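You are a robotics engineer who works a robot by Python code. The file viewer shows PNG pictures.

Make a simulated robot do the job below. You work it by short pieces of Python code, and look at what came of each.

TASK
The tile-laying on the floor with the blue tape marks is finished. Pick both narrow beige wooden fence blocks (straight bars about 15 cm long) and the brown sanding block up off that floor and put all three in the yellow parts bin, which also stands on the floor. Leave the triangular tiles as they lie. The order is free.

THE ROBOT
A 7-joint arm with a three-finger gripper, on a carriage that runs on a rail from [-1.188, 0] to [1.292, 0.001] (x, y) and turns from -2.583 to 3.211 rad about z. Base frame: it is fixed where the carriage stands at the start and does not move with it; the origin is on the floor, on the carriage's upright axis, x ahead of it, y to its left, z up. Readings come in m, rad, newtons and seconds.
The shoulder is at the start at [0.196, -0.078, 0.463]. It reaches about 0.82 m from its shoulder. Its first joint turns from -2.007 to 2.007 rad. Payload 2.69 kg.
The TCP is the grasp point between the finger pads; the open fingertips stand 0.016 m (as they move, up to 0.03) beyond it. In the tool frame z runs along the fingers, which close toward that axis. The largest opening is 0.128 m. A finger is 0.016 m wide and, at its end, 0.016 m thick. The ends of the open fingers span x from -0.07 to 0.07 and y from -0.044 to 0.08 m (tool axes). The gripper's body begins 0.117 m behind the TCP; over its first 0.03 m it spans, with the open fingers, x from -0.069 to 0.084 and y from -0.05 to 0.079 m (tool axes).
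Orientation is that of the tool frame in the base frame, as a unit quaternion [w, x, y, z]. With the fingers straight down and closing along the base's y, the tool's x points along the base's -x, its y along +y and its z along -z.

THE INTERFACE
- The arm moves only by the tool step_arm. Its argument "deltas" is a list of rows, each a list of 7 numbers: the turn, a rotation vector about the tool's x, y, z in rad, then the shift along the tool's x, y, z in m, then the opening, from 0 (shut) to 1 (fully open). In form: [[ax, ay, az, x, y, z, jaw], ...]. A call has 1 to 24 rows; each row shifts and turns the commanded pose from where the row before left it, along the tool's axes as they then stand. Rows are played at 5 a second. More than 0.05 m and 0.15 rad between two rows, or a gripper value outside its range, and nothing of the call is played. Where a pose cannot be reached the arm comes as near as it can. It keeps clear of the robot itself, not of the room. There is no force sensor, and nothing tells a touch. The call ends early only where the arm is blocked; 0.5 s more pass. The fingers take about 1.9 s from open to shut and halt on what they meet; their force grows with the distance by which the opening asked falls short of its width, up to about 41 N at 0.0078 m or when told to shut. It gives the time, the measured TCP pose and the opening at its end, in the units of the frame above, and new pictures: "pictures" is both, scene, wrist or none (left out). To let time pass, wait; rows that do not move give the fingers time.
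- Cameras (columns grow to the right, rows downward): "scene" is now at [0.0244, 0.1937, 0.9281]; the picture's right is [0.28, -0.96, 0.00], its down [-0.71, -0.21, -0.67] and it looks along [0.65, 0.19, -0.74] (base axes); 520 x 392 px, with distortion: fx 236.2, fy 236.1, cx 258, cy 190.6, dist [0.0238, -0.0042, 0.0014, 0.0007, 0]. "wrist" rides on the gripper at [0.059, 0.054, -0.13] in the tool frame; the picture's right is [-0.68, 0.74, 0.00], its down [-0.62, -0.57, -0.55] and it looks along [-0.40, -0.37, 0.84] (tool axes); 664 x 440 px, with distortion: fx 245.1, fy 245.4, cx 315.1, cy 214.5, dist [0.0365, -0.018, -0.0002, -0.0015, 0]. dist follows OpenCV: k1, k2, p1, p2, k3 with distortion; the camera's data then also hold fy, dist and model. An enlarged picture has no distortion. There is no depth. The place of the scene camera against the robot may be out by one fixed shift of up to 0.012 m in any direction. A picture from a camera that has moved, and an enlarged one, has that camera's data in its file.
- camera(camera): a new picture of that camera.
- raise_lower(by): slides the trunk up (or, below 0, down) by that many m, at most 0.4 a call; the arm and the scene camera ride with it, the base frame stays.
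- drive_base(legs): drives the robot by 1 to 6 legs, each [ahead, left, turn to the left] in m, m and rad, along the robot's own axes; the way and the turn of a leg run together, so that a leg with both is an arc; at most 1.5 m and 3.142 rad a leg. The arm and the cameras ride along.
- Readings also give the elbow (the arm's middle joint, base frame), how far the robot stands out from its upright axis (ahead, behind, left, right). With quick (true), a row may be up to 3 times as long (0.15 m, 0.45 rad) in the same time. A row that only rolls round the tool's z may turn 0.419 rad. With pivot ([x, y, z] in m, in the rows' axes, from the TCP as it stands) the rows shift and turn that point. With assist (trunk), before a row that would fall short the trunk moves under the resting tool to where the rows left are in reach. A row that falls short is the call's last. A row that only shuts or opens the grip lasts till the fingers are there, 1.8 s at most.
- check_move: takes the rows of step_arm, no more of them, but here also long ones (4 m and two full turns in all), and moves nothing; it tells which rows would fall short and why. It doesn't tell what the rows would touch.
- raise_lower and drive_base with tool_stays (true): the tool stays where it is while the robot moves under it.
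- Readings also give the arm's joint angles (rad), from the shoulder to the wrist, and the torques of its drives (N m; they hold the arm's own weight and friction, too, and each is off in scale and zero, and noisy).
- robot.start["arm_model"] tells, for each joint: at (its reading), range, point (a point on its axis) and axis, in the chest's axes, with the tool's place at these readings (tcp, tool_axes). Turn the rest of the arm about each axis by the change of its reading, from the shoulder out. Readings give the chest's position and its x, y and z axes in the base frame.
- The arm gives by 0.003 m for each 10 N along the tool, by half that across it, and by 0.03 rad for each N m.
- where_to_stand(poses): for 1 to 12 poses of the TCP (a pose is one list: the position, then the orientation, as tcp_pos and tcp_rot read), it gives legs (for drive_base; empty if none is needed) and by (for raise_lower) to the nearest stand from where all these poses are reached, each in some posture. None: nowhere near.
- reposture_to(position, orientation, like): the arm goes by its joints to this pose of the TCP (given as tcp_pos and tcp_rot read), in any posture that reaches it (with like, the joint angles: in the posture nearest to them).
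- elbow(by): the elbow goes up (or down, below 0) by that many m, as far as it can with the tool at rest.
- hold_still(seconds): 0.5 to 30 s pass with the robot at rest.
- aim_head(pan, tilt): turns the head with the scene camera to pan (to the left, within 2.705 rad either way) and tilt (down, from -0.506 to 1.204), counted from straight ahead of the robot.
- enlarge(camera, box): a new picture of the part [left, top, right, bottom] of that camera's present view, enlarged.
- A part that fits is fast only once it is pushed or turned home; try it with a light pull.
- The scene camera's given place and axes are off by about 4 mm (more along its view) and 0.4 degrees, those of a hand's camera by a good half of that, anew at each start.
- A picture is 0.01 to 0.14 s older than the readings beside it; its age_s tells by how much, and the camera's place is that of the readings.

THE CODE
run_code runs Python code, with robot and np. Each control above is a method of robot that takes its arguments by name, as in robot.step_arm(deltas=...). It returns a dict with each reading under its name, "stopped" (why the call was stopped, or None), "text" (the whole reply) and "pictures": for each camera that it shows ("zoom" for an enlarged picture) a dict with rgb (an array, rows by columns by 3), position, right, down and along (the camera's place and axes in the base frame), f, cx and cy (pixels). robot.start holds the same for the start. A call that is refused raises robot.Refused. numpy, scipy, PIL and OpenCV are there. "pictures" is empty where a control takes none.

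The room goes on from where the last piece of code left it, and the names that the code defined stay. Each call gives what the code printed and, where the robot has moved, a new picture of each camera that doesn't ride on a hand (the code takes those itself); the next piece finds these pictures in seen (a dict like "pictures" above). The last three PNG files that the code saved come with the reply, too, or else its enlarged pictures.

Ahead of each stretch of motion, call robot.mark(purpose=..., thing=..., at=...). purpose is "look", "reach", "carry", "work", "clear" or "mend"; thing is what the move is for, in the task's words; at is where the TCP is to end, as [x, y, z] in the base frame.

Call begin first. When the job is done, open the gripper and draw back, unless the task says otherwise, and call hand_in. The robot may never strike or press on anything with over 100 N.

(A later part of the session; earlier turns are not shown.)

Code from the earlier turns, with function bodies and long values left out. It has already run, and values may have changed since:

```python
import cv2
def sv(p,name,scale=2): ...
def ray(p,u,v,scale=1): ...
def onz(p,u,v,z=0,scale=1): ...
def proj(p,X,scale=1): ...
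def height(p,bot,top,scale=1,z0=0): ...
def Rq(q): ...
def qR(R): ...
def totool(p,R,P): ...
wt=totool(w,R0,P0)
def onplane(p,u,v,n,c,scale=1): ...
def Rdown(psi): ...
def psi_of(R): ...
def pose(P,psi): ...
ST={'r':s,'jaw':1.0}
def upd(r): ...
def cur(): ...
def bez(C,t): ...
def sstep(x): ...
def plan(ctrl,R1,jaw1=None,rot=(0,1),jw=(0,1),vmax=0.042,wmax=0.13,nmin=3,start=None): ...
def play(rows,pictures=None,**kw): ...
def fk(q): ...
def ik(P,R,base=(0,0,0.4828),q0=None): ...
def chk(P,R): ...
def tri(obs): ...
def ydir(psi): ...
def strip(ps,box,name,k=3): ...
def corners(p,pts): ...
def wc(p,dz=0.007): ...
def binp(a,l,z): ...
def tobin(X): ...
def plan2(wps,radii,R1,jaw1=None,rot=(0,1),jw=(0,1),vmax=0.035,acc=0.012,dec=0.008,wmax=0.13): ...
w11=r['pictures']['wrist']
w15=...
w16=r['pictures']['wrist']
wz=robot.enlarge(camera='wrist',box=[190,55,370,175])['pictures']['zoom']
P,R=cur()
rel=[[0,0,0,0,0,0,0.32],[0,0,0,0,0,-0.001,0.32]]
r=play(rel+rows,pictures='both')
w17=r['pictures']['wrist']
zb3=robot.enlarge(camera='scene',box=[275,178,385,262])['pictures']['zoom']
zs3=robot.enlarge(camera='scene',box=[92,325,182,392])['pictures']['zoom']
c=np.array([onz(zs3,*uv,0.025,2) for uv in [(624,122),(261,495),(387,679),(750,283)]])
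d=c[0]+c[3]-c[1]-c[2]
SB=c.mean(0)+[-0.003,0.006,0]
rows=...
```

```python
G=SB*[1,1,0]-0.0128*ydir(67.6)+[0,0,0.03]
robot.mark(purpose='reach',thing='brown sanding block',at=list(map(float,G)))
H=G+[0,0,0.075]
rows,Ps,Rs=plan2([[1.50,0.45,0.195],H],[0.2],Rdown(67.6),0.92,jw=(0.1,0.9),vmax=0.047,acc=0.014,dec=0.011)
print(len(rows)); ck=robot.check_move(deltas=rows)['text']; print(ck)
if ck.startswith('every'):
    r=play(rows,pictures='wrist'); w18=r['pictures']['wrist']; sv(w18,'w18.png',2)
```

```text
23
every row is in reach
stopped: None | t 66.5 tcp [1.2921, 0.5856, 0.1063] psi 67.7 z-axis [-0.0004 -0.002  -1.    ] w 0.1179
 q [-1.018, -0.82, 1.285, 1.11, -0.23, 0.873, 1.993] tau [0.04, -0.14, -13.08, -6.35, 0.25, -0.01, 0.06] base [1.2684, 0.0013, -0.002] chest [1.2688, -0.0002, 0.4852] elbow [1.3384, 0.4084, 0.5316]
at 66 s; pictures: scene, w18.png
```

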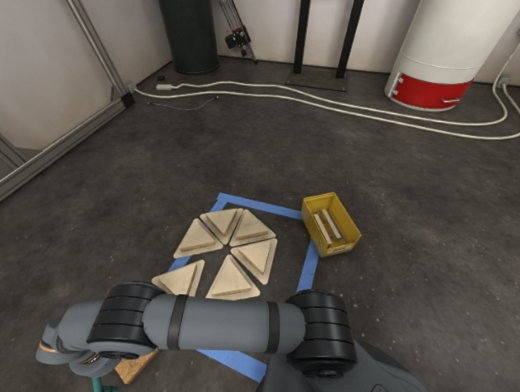

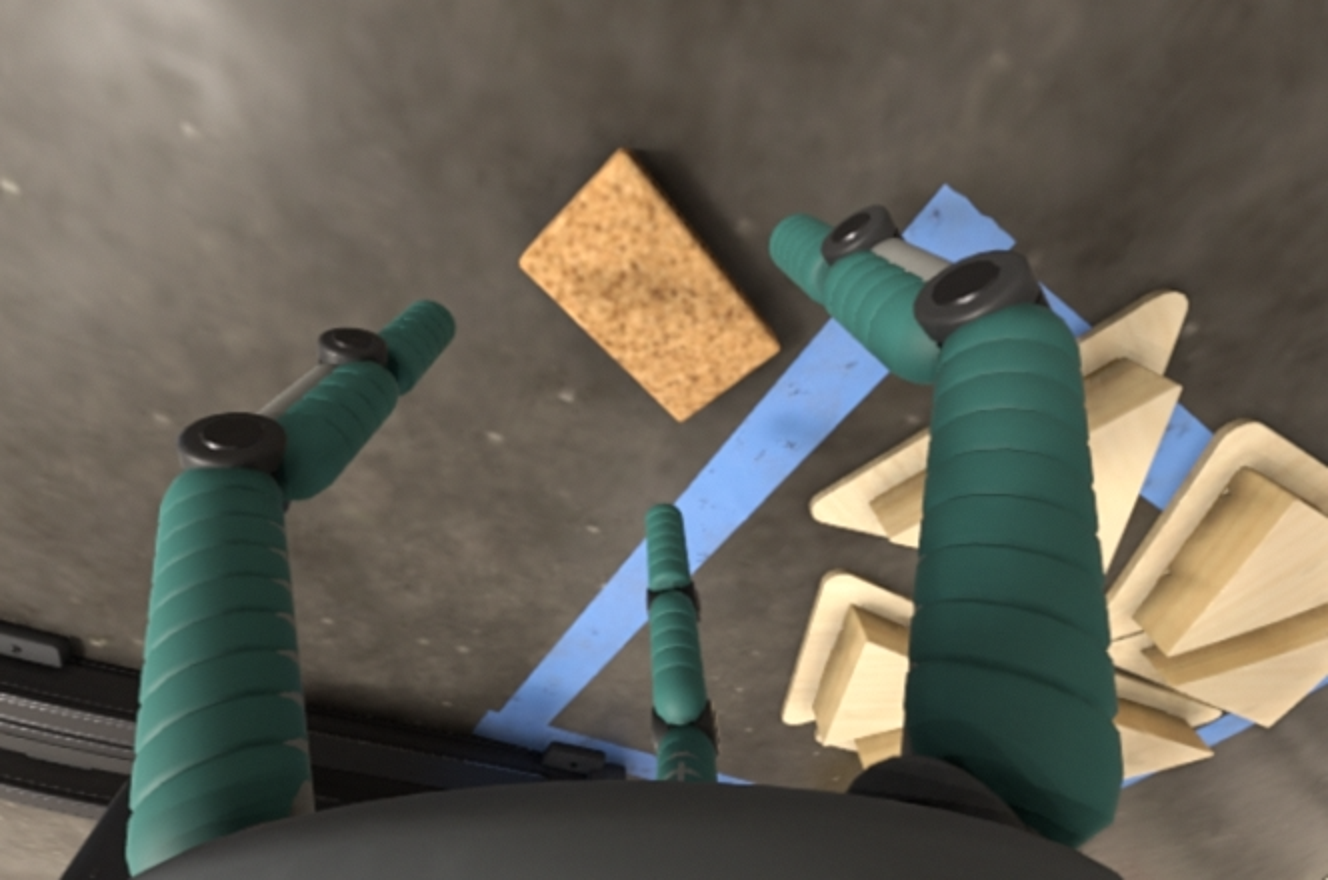

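```python
wz=robot.enlarge(camera='wrist',box=[245,65,410,220])['pictures']['zoom']; sv(wz,'wz.png',2)
P,R=cur()
c=np.array([onz(wc(w18),*uv,0.024,2) for uv in [(517,263),(621,147),(781,349),(681,424)]]); print(c,c.mean(0))
d=c[2]+c[3]-c[1]-c[0]; print(np.linalg.norm(d)/2,np.degrees(np.arctan2(d[1],d[0])),np.linalg.norm(c[0]+c[3]-c[2]-c[1])/2)
print(R.inv().apply(c-P),R.inv().apply(c.mean(0)-P))
for nm,uv in [('open .128',(887,218)),('.118',(852,232)),('.077',(768,286)),('.074',(762,289)),('.041',(708,329)),('.029',(688,346))]:
    print(nm,onplane(wt,*uv,[1,0,0],0.009,2))
for nm,uv in [('open .128',(1027,272)),('.118',(970,287)),('.077',(826,352)),('.074',(815,352)),('.041',(738,406)),('.029',(712,429))]:
    print(nm,onplane(wt,*uv,[1,0,0],0.011,2))
```

```text
[[1.2391 0.5855 0.024 ]
 [1.262  0.6441 0.024 ]
 [1.3662 0.6007 0.024 ]
 [1.3431 0.5426 0.024 ]] [1.3026 0.5932 0.024 ]
0.11267981699318716 -22.52466366501615 0.06274924069704522
[[ 0.049  -0.0201  0.0823]
 [ 0.05    0.0429  0.0822]
 [-0.0628  0.0422  0.0822]
 [-0.0634 -0.0203  0.0824]] [-0.0068  0.0112  0.0823]
open .128 [ 0.009   0.0781 -0.0226]
.118 [ 0.009   0.0726 -0.0171]
.077 [ 0.009   0.0525 -0.011 ]
.074 [ 0.009   0.051  -0.0101]
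.041 [ 0.009   0.0345 -0.0082]
.029 [ 0.009   0.0277 -0.0086]
open .128 [ 0.011   0.078  -0.0665]
.118 [ 0.011   0.0732 -0.0622]
.077 [ 0.011   0.0535 -0.0544]
.074 [ 0.011   0.0521 -0.0523]
.041 [ 0.011   0.0359 -0.0521]
.029 [ 0.011   0.0296 -0.0534]
at 66 s; pictures: wz.png
```

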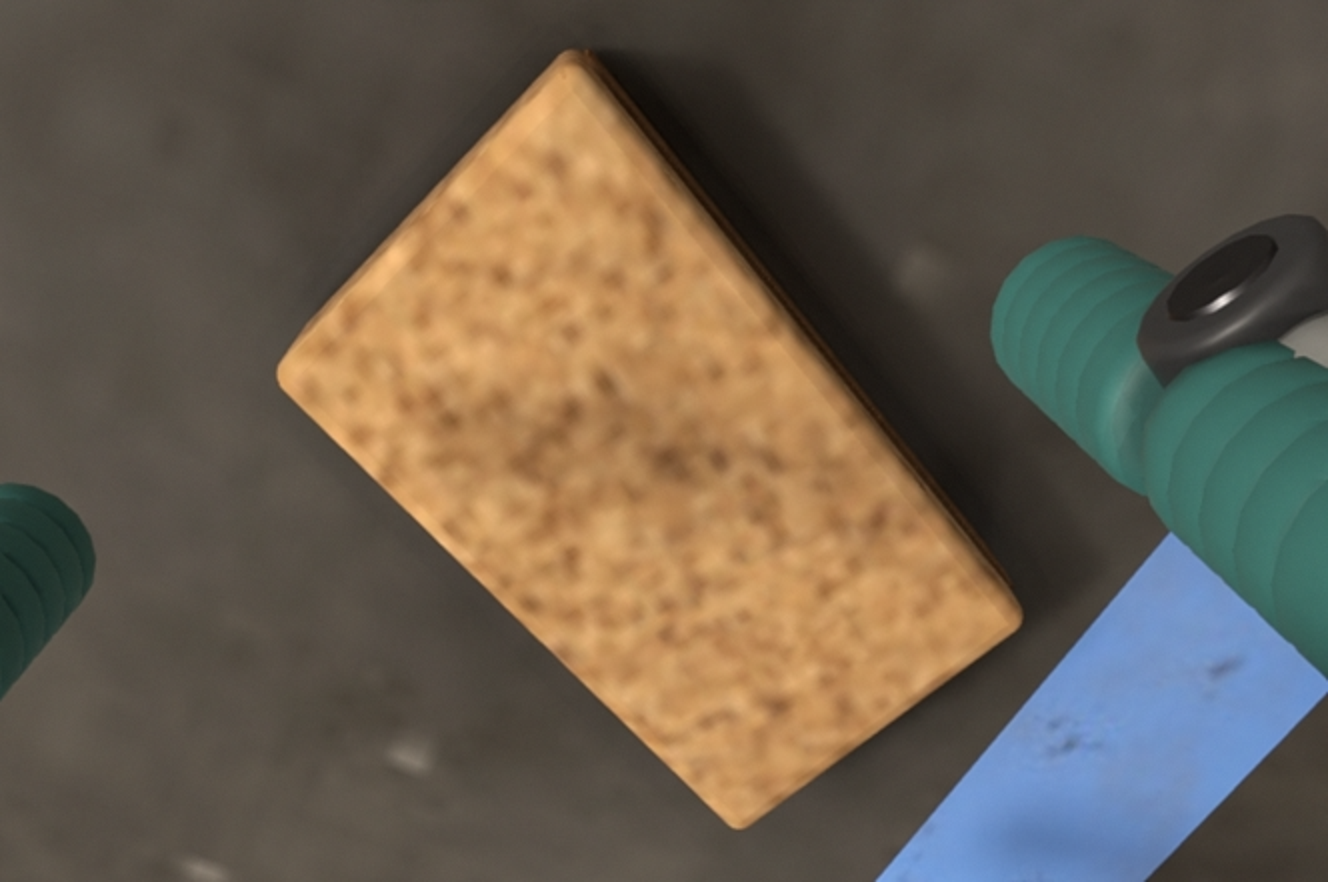

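```python
G=np.array([1.302,0.5938,0.0295])-0.0125*ydir(67.5)
robot.mark(purpose='reach',thing='brown sanding block',at=list(map(float,G)))
rows,Ps,Rs=plan([G+[0,0,0.055],G+[0,0,0.03],G],Rdown(67.5),0.92,vmax=0.022)
rows.append([0,0,0,0,0,0,0.648])
r=play(rows,pictures='wrist'); w19=r['pictures']['wrist']; sv(w19,'w19.png',2)
```

```text
stopped: None | t 69.0 tcp [1.2973, 0.5846, 0.0282] psi 67.3 z-axis [ 0.0004  0.002  -1.    ] w 0.0875
 q [-1.066, -0.747, 1.501, 0.983, -0.197, 0.763, 2.009] tau [0.0, 0.56, -12.04, -6.15, 0.13, -0.07, -0.07] base [1.2684, 0.0013, -0.002] chest [1.2713, -0.0014, 0.4854] elbow [1.3376, 0.4174, 0.4679]
at 69 s; pictures: scene, w19.png
```

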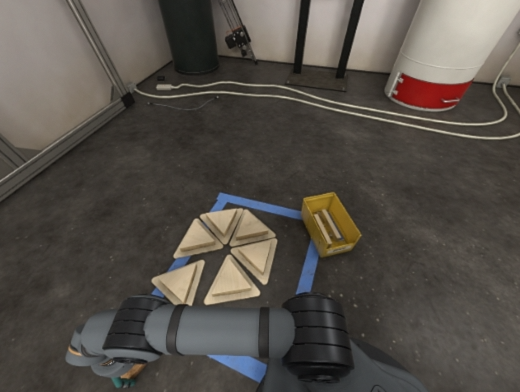

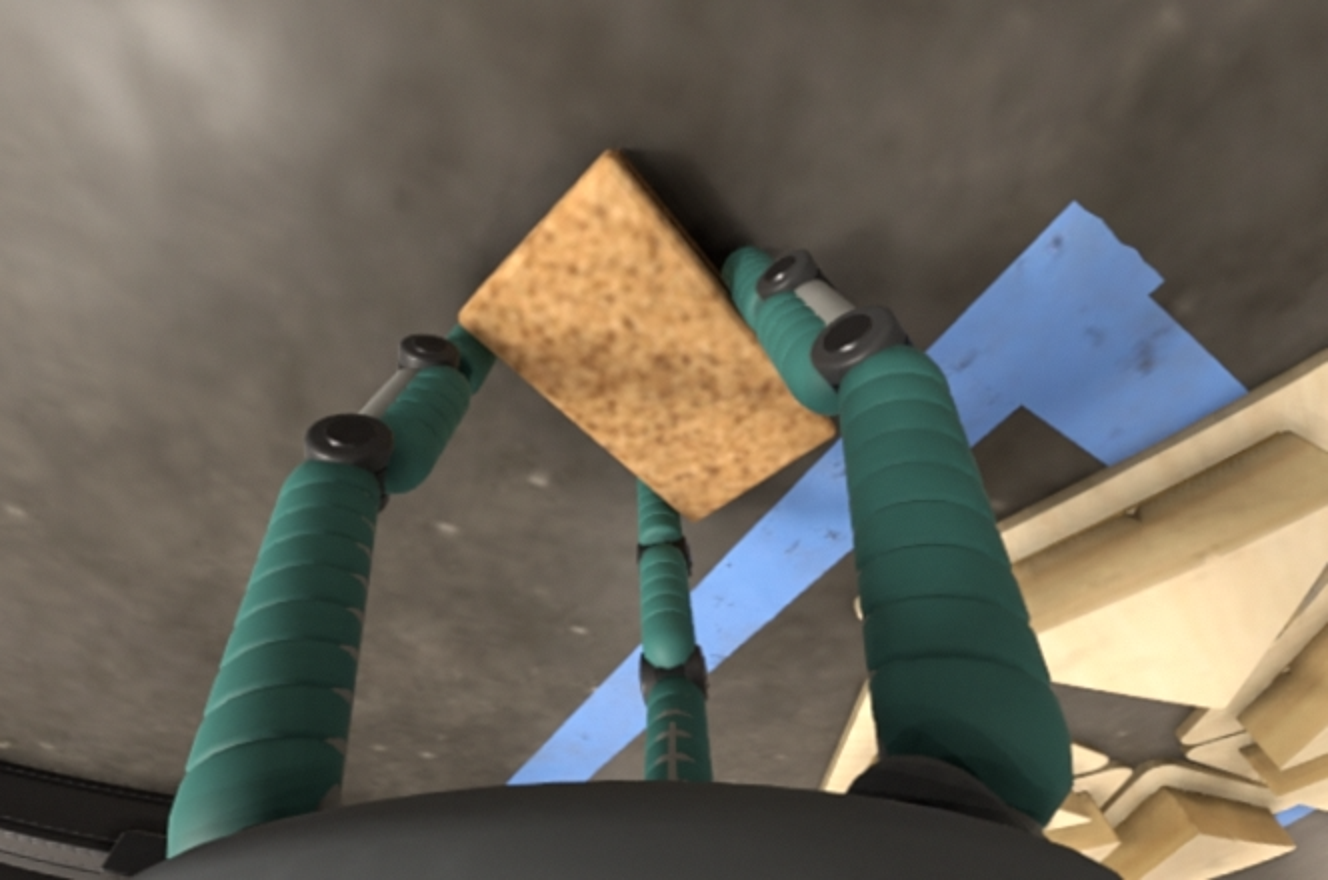

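```python
P,R=cur()
c=np.array([onz(wc(w19),*uv,0.024,2) for uv in [(456,318),(610,147),(839,433),(694,522)]]); print(R.inv().apply(c-P),R.inv().apply(c.mean(0)-P))
T3=binp(-0.003,-0.011,0.083)
robot.mark(purpose='carry',thing='brown sanding block to the yellow parts bin',at=list(map(float,T3)))
rows,Ps,Rs=plan([P+[0,0,0.06],P+[0.02,-0.016,0.095]],R,vmax=0.028)
r=play(rows,pictures='wrist'); w20=r['pictures']['wrist']
def shift(pa,pb,box):
    A=cv2.cvtColor(pa['rgb'],cv2.COLOR_RGB2GRAY).astype(np.float32)[box[1]:box[3],box[0]:box[2]]
    B=cv2.cvtColor(pb['rgb'],cv2.COLOR_RGB2GRAY).astype(np.float32)[box[1]:box[3],box[0]:box[2]]
    A=A-cv2.GaussianBlur(A,(0,0),4); B=B-cv2.GaussianBlur(B,(0,0),4)
    return cv2.phaseCorrelate(A,B,cv2.createHanningWindow(A.shape[::-1],cv2.CV_32F))
for bx in [(270,115,330,175),(315,175,375,230)]: print(shift(w19,w20,bx))
strip([w19,w20],(190,60,440,290),'cmp.png',2)
```

```text
[[ 0.0532 -0.0208  0.0042]
 [ 0.0538  0.0442  0.0043]
 [-0.062   0.043   0.0043]
 [-0.0609 -0.0204  0.0041]] [-0.004   0.0115  0.0042]
stopped: None | t 70.5 tcp [1.3174, 0.567, 0.1222] psi 67.3 z-axis [ 0.  0. -1.] w 0.0875
 q [-0.885, -0.939, 1.192, 1.232, -0.215, 0.833, 1.998] tau [-0.51, 0.53, -12.52, -6.82, -0.01, 0.12, 0.0] base [1.2684, 0.0013, -0.002] chest [1.2706, 0.0004, 0.4828] elbow [1.3609, 0.3907, 0.5588]
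((0.16609620284587123, 0.006810447099635297), 1.2087908267974854)
((-0.14644202812509022, 0.026806701517049447), 1.161837464703454)
at 70 s; pictures: scene, cmp.png
```

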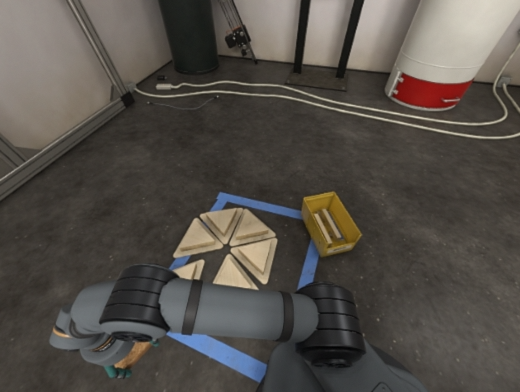

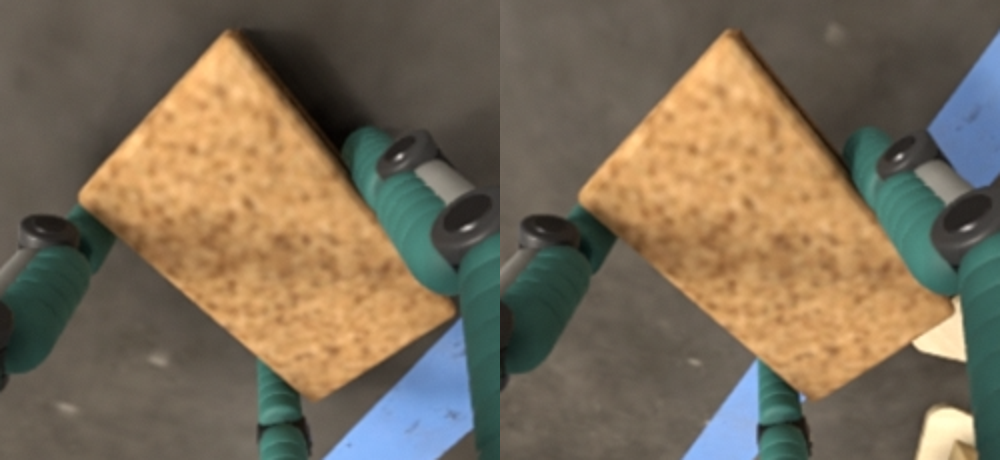

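```python
T3=binp(-0.005,-0.0105,0.0825)
H=T3*[1,1,0]+[0,0,0.185]
rows,Ps,Rs=plan2([[1.62,0.33,0.2],H],[0.25],Rdown(120.4),vmax=0.04,acc=0.012,dec=0.01)
print(len(rows)); ck=robot.check_move(deltas=rows)['text']; print(ck)
if ck.startswith('every'):
    r=play(rows,pictures='wrist'); w21=r['pictures']['wrist']; sv(w21,'w21.png',2)
    for bx in [(270,115,330,175),(315,175,375,230)]: print(shift(w19,w21,bx))
    print(tobin(r['tcp_pos']))
```

```text
24
every row is in reach
stopped: None | t 75.7 tcp [1.946, 0.0645, 0.1865] psi 120.5 z-axis [ 0.0019  0.0005 -1.    ] w 0.0875
 q [0.201, -0.41, 1.073, 1.19, -0.272, 1.021, -0.6] tau [0.4, 0.5, -12.38, -7.29, 0.04, 0.08, 0.02] base [1.2684, 0.0013, -0.002] chest [1.2706, 0.0004, 0.4828] elbow [1.7455, 0.023, 0.5904]
((0.119677077425834, 0.03056976593030214), 1.1681874505678813)
((0.10588200781299051, 0.04882163397469341), 1.1287140334977044)
[[-0.0054 -0.0082  0.1865]]
at 76 s; pictures: scene, w21.png
```

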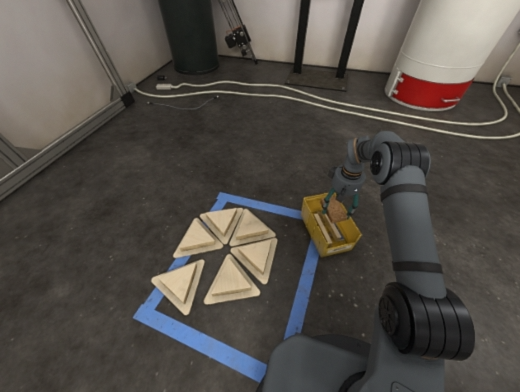

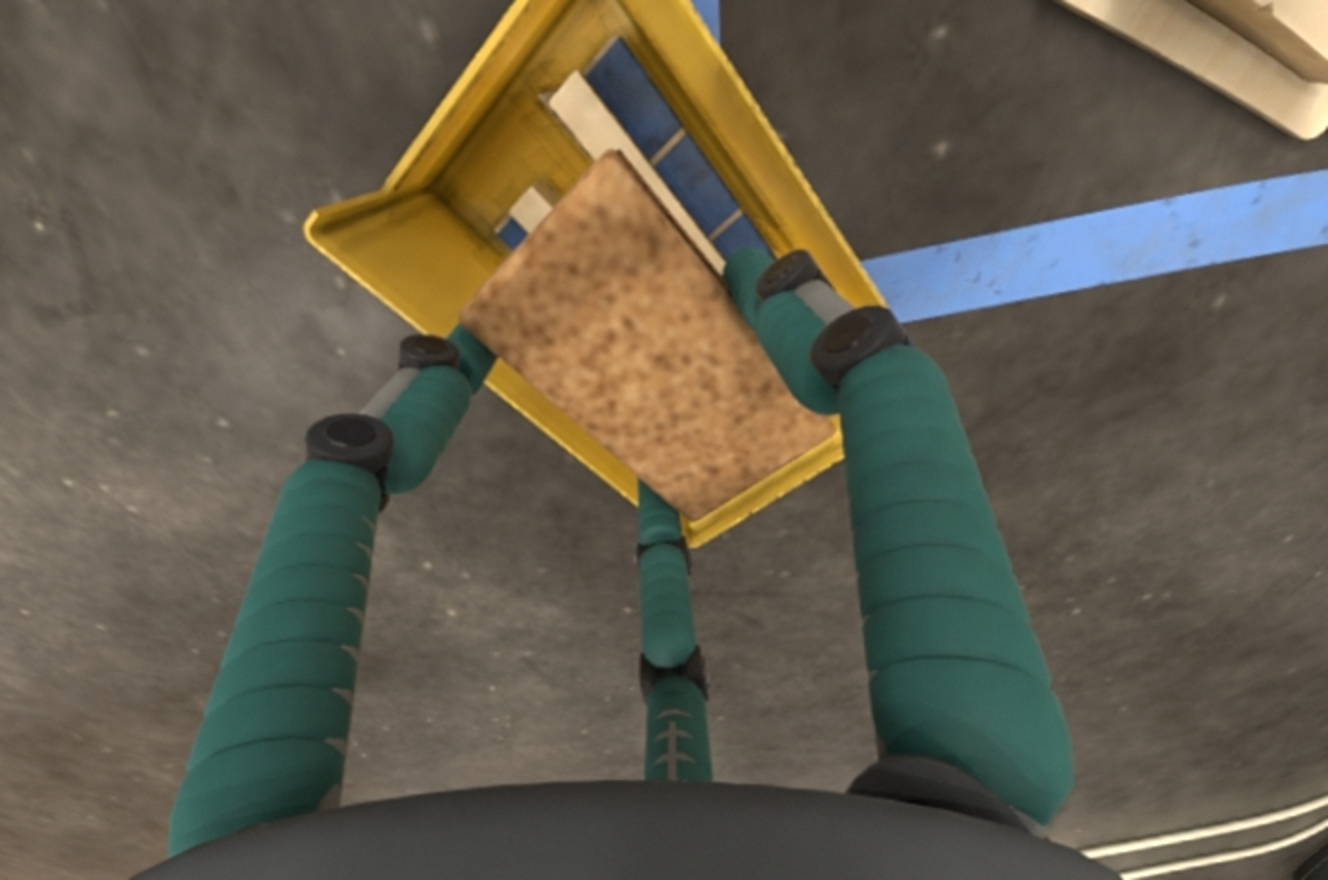

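```python
print('bars',tobin([onz(wc(w21),*uv,0.055,2) for uv in [(548,102),(576,70),(509,213),(532,186)]]))
rows,Ps,Rs=plan2([T3],[],Rdown(120.4),vmax=0.025,acc=0.01,dec=0.005)
r=play(rows,pictures='wrist'); w22=r['pictures']['wrist']; sv(w22,'w22.png',2)
for bx in [(270,115,330,175),(315,175,375,230)]: print(shift(w21,w22,bx))
print(tobin(r['tcp_pos']))
zb4=robot.enlarge(camera='scene',box=[285,183,375,258])['pictures']['zoom']; sv(zb4,'zb4.png',2)
```

```text
bars [[-0.0885  0.0166  0.055 ]
 [-0.088   0.0343  0.055 ]
 [-0.0708 -0.0323  0.055 ]
 [-0.071  -0.0145  0.055 ]]
stopped: None | t 77.8 tcp [1.9508, 0.0618, 0.0842] psi 120.4 z-axis [-0.001   0.0039 -1.    ] w 0.0875
 q [0.157, -0.346, 1.361, 1.023, -0.229, 0.885, -0.583] tau [0.47, 0.44, -11.81, -6.02, 0.14, -0.25, 0.05] base [1.2684, 0.0013, -0.002] chest [1.2704, 0.0004, 0.4829] elbow [1.7692, 0.0295, 0.5048]
((-0.04610021316278079, 0.27834401589071334), 1.1629943370819091)
((-0.05155527888234346, 0.05541938148239822), 1.1971891355514526)
[[-0.0026 -0.013   0.0842]]
at 78 s; pictures: scene, w22.png, zb4.png
```

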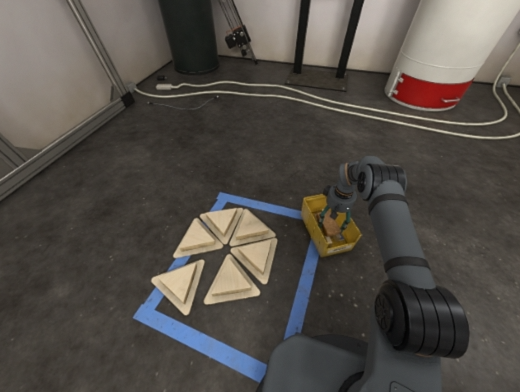

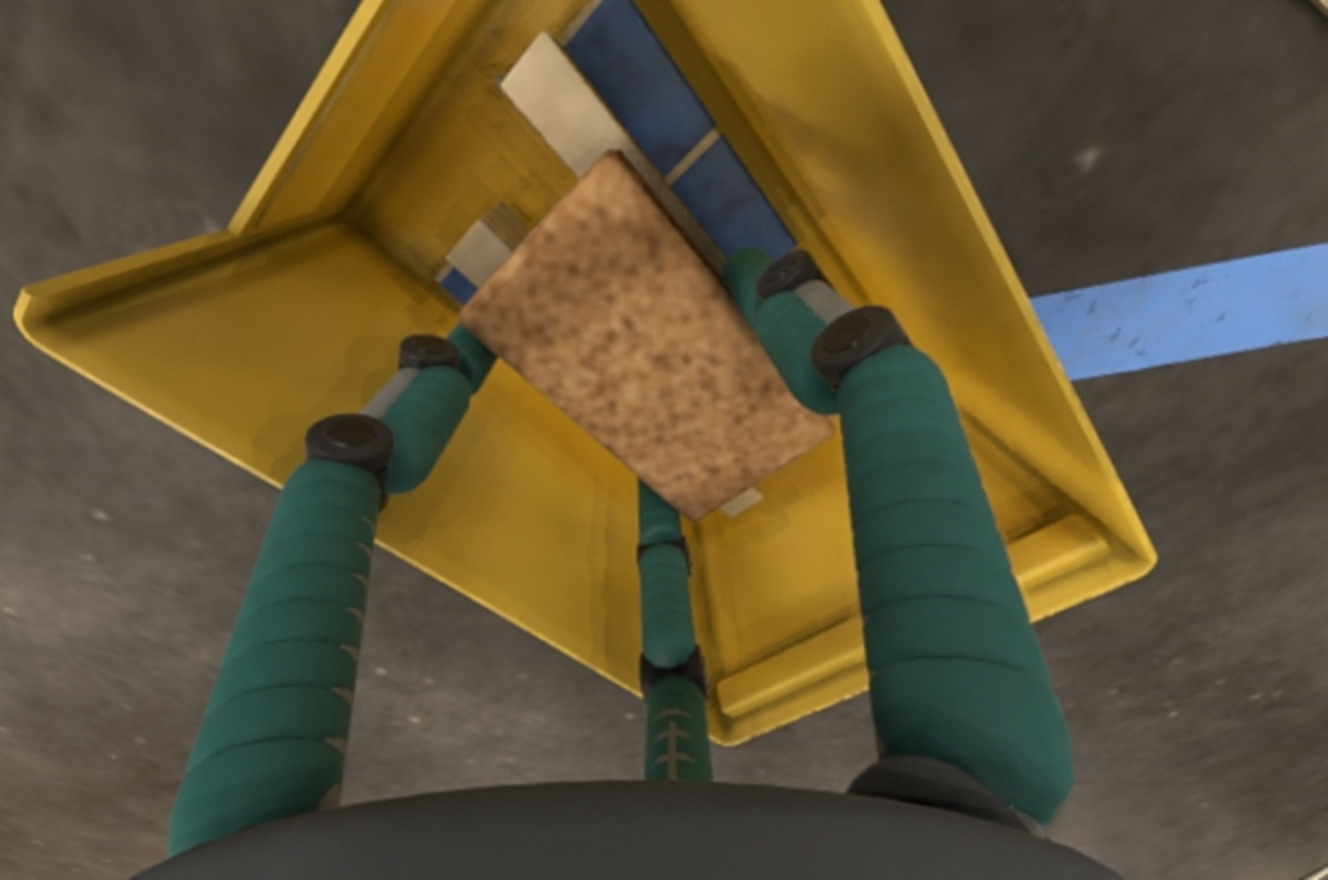

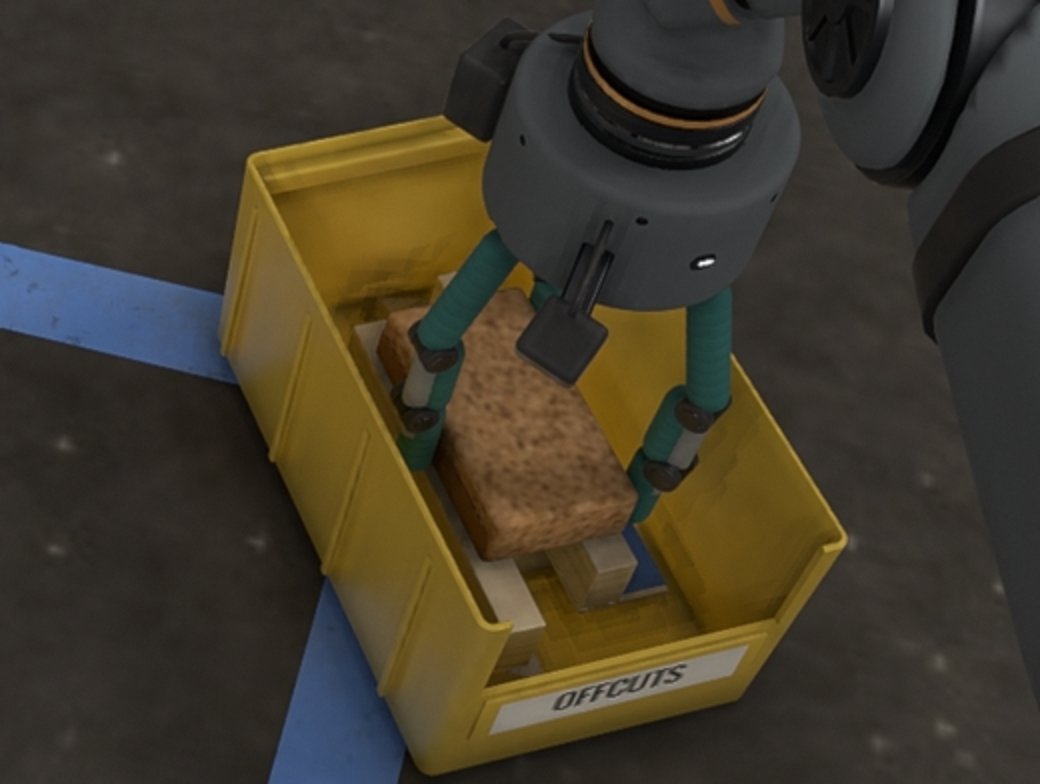

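```python
P,R=cur()
E=np.array([1.85,-0.04,0.26])
robot.mark(purpose='clear',thing='brown sanding block',at=list(map(float,E)))
rel=[[0,0,0,0,0,-0.001,0.78],[0,0,0,0,0,-0.001,0.78]]
ST['jaw']=0.78
rows,Ps,Rs=plan2([P+[0,0,0.17],E],[(0.06,0.07)],R,1.0,jw=(0.4,0.9),vmax=0.04,acc=0.008,dec=0.012)
print(len(rows),tobin(Ps)[:,2],[round(x[6],2) for x in rows])
r=play(rel+rows,pictures='both'); w23=r['pictures']['wrist']; sv(w23,'w23.png',2)
zb5=robot.enlarge(camera='scene',box=[285,183,375,258])['pictures']['zoom']; sv(zb5,'zb5.png',2)
zt=robot.enlarge(camera='scene',box=[125,180,325,330])['pictures']['zoom']; sv(zt,'zt.png',2)
```

```text
12 [0.0842 0.0882 0.0993 0.1175 0.1429 0.1753 0.2127 0.2436 0.256  0.258
 0.2591 0.2598 0.26  ] [0.78, 0.78, 0.78, 0.78, 0.78, 0.8, 0.86, 0.91, 0.97, 1.0, 1.0, 1.0]
stopped: None | t 80.8 tcp [1.8506, -0.04, 0.2603] psi 120.6 z-axis [ 0.0044 -0.0009 -1.    ] w 0.1281
 q [0.508, -0.607, 0.661, 1.758, -0.222, 0.84, -0.656] tau [-0.24, 1.19, -9.53, -6.96, 0.16, 0.19, -0.05] base [1.2684, 0.0013, -0.002] chest [1.2704, 0.0005, 0.4866] elbow [1.6703, -0.0561, 0.6883]
at 81 s; pictures: scene, w23.png, zb5.png, zt.png
```

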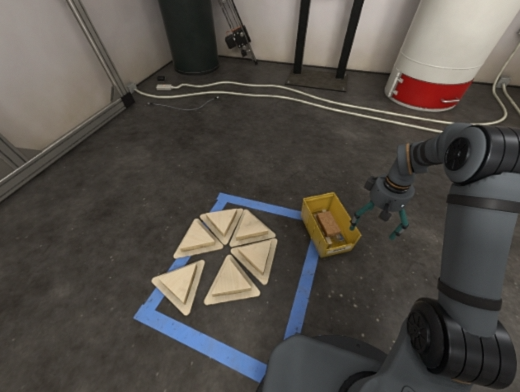

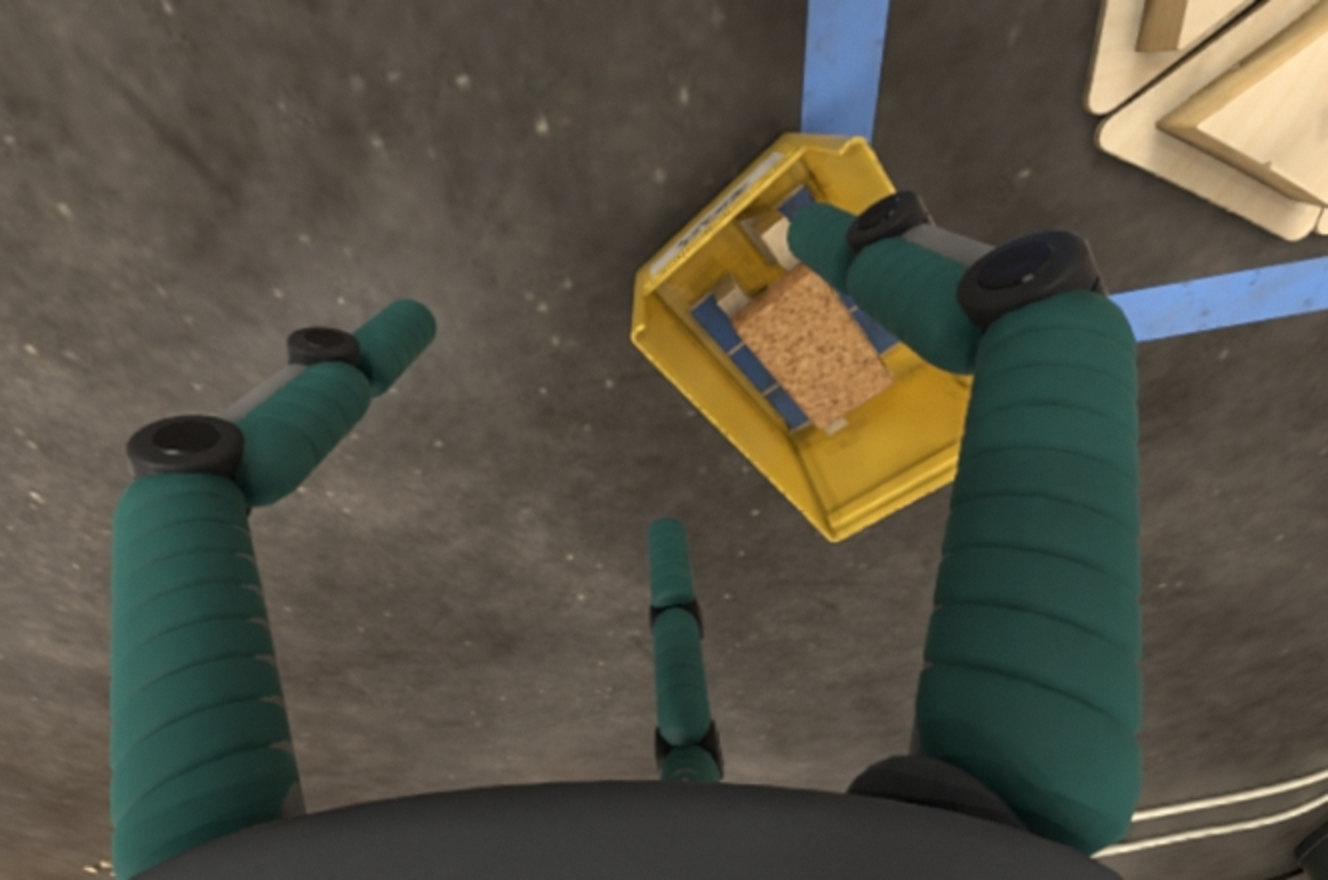

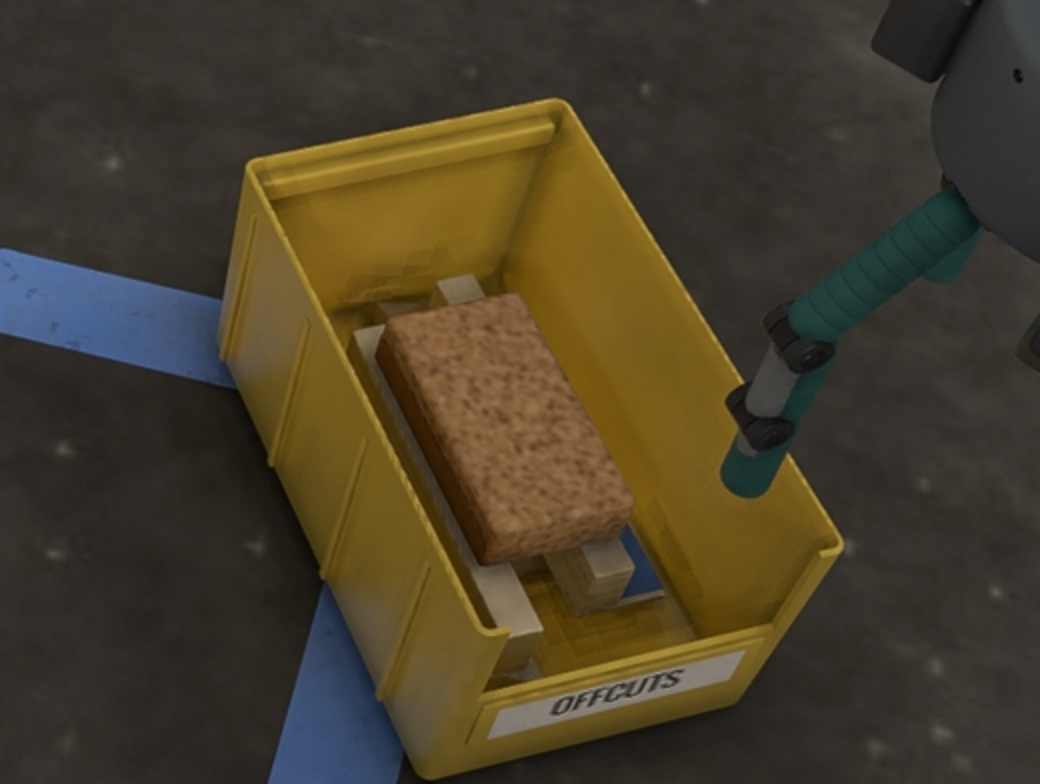

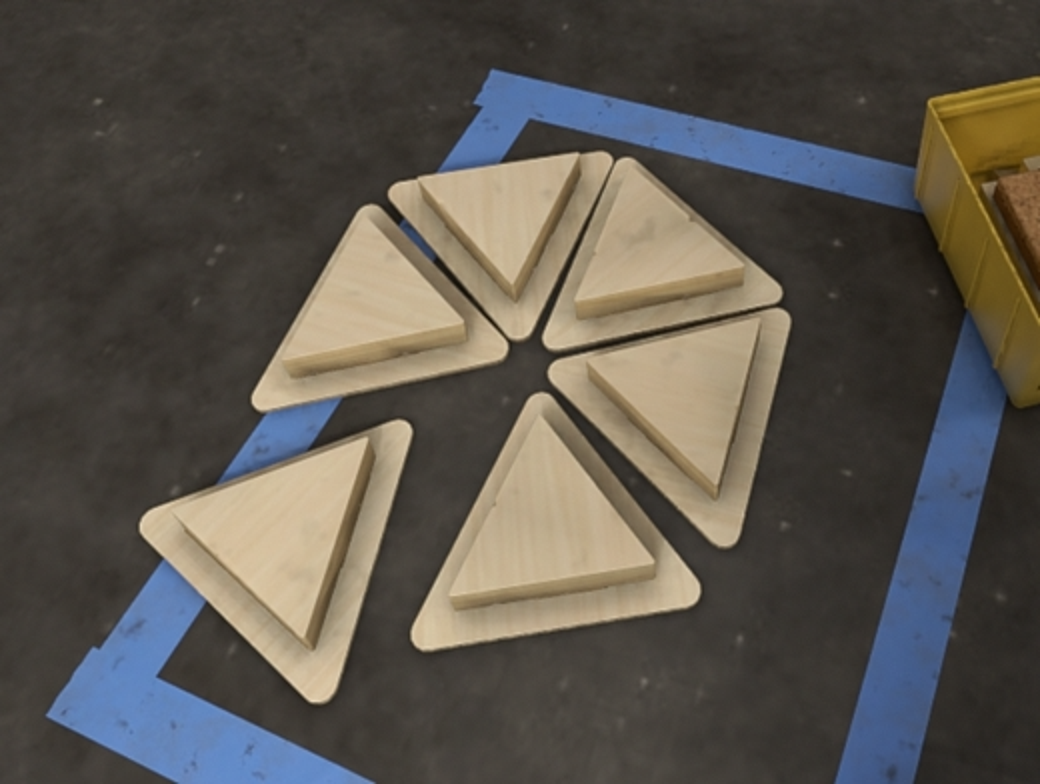

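Request:
hand_in()

```text
Handed in.
```

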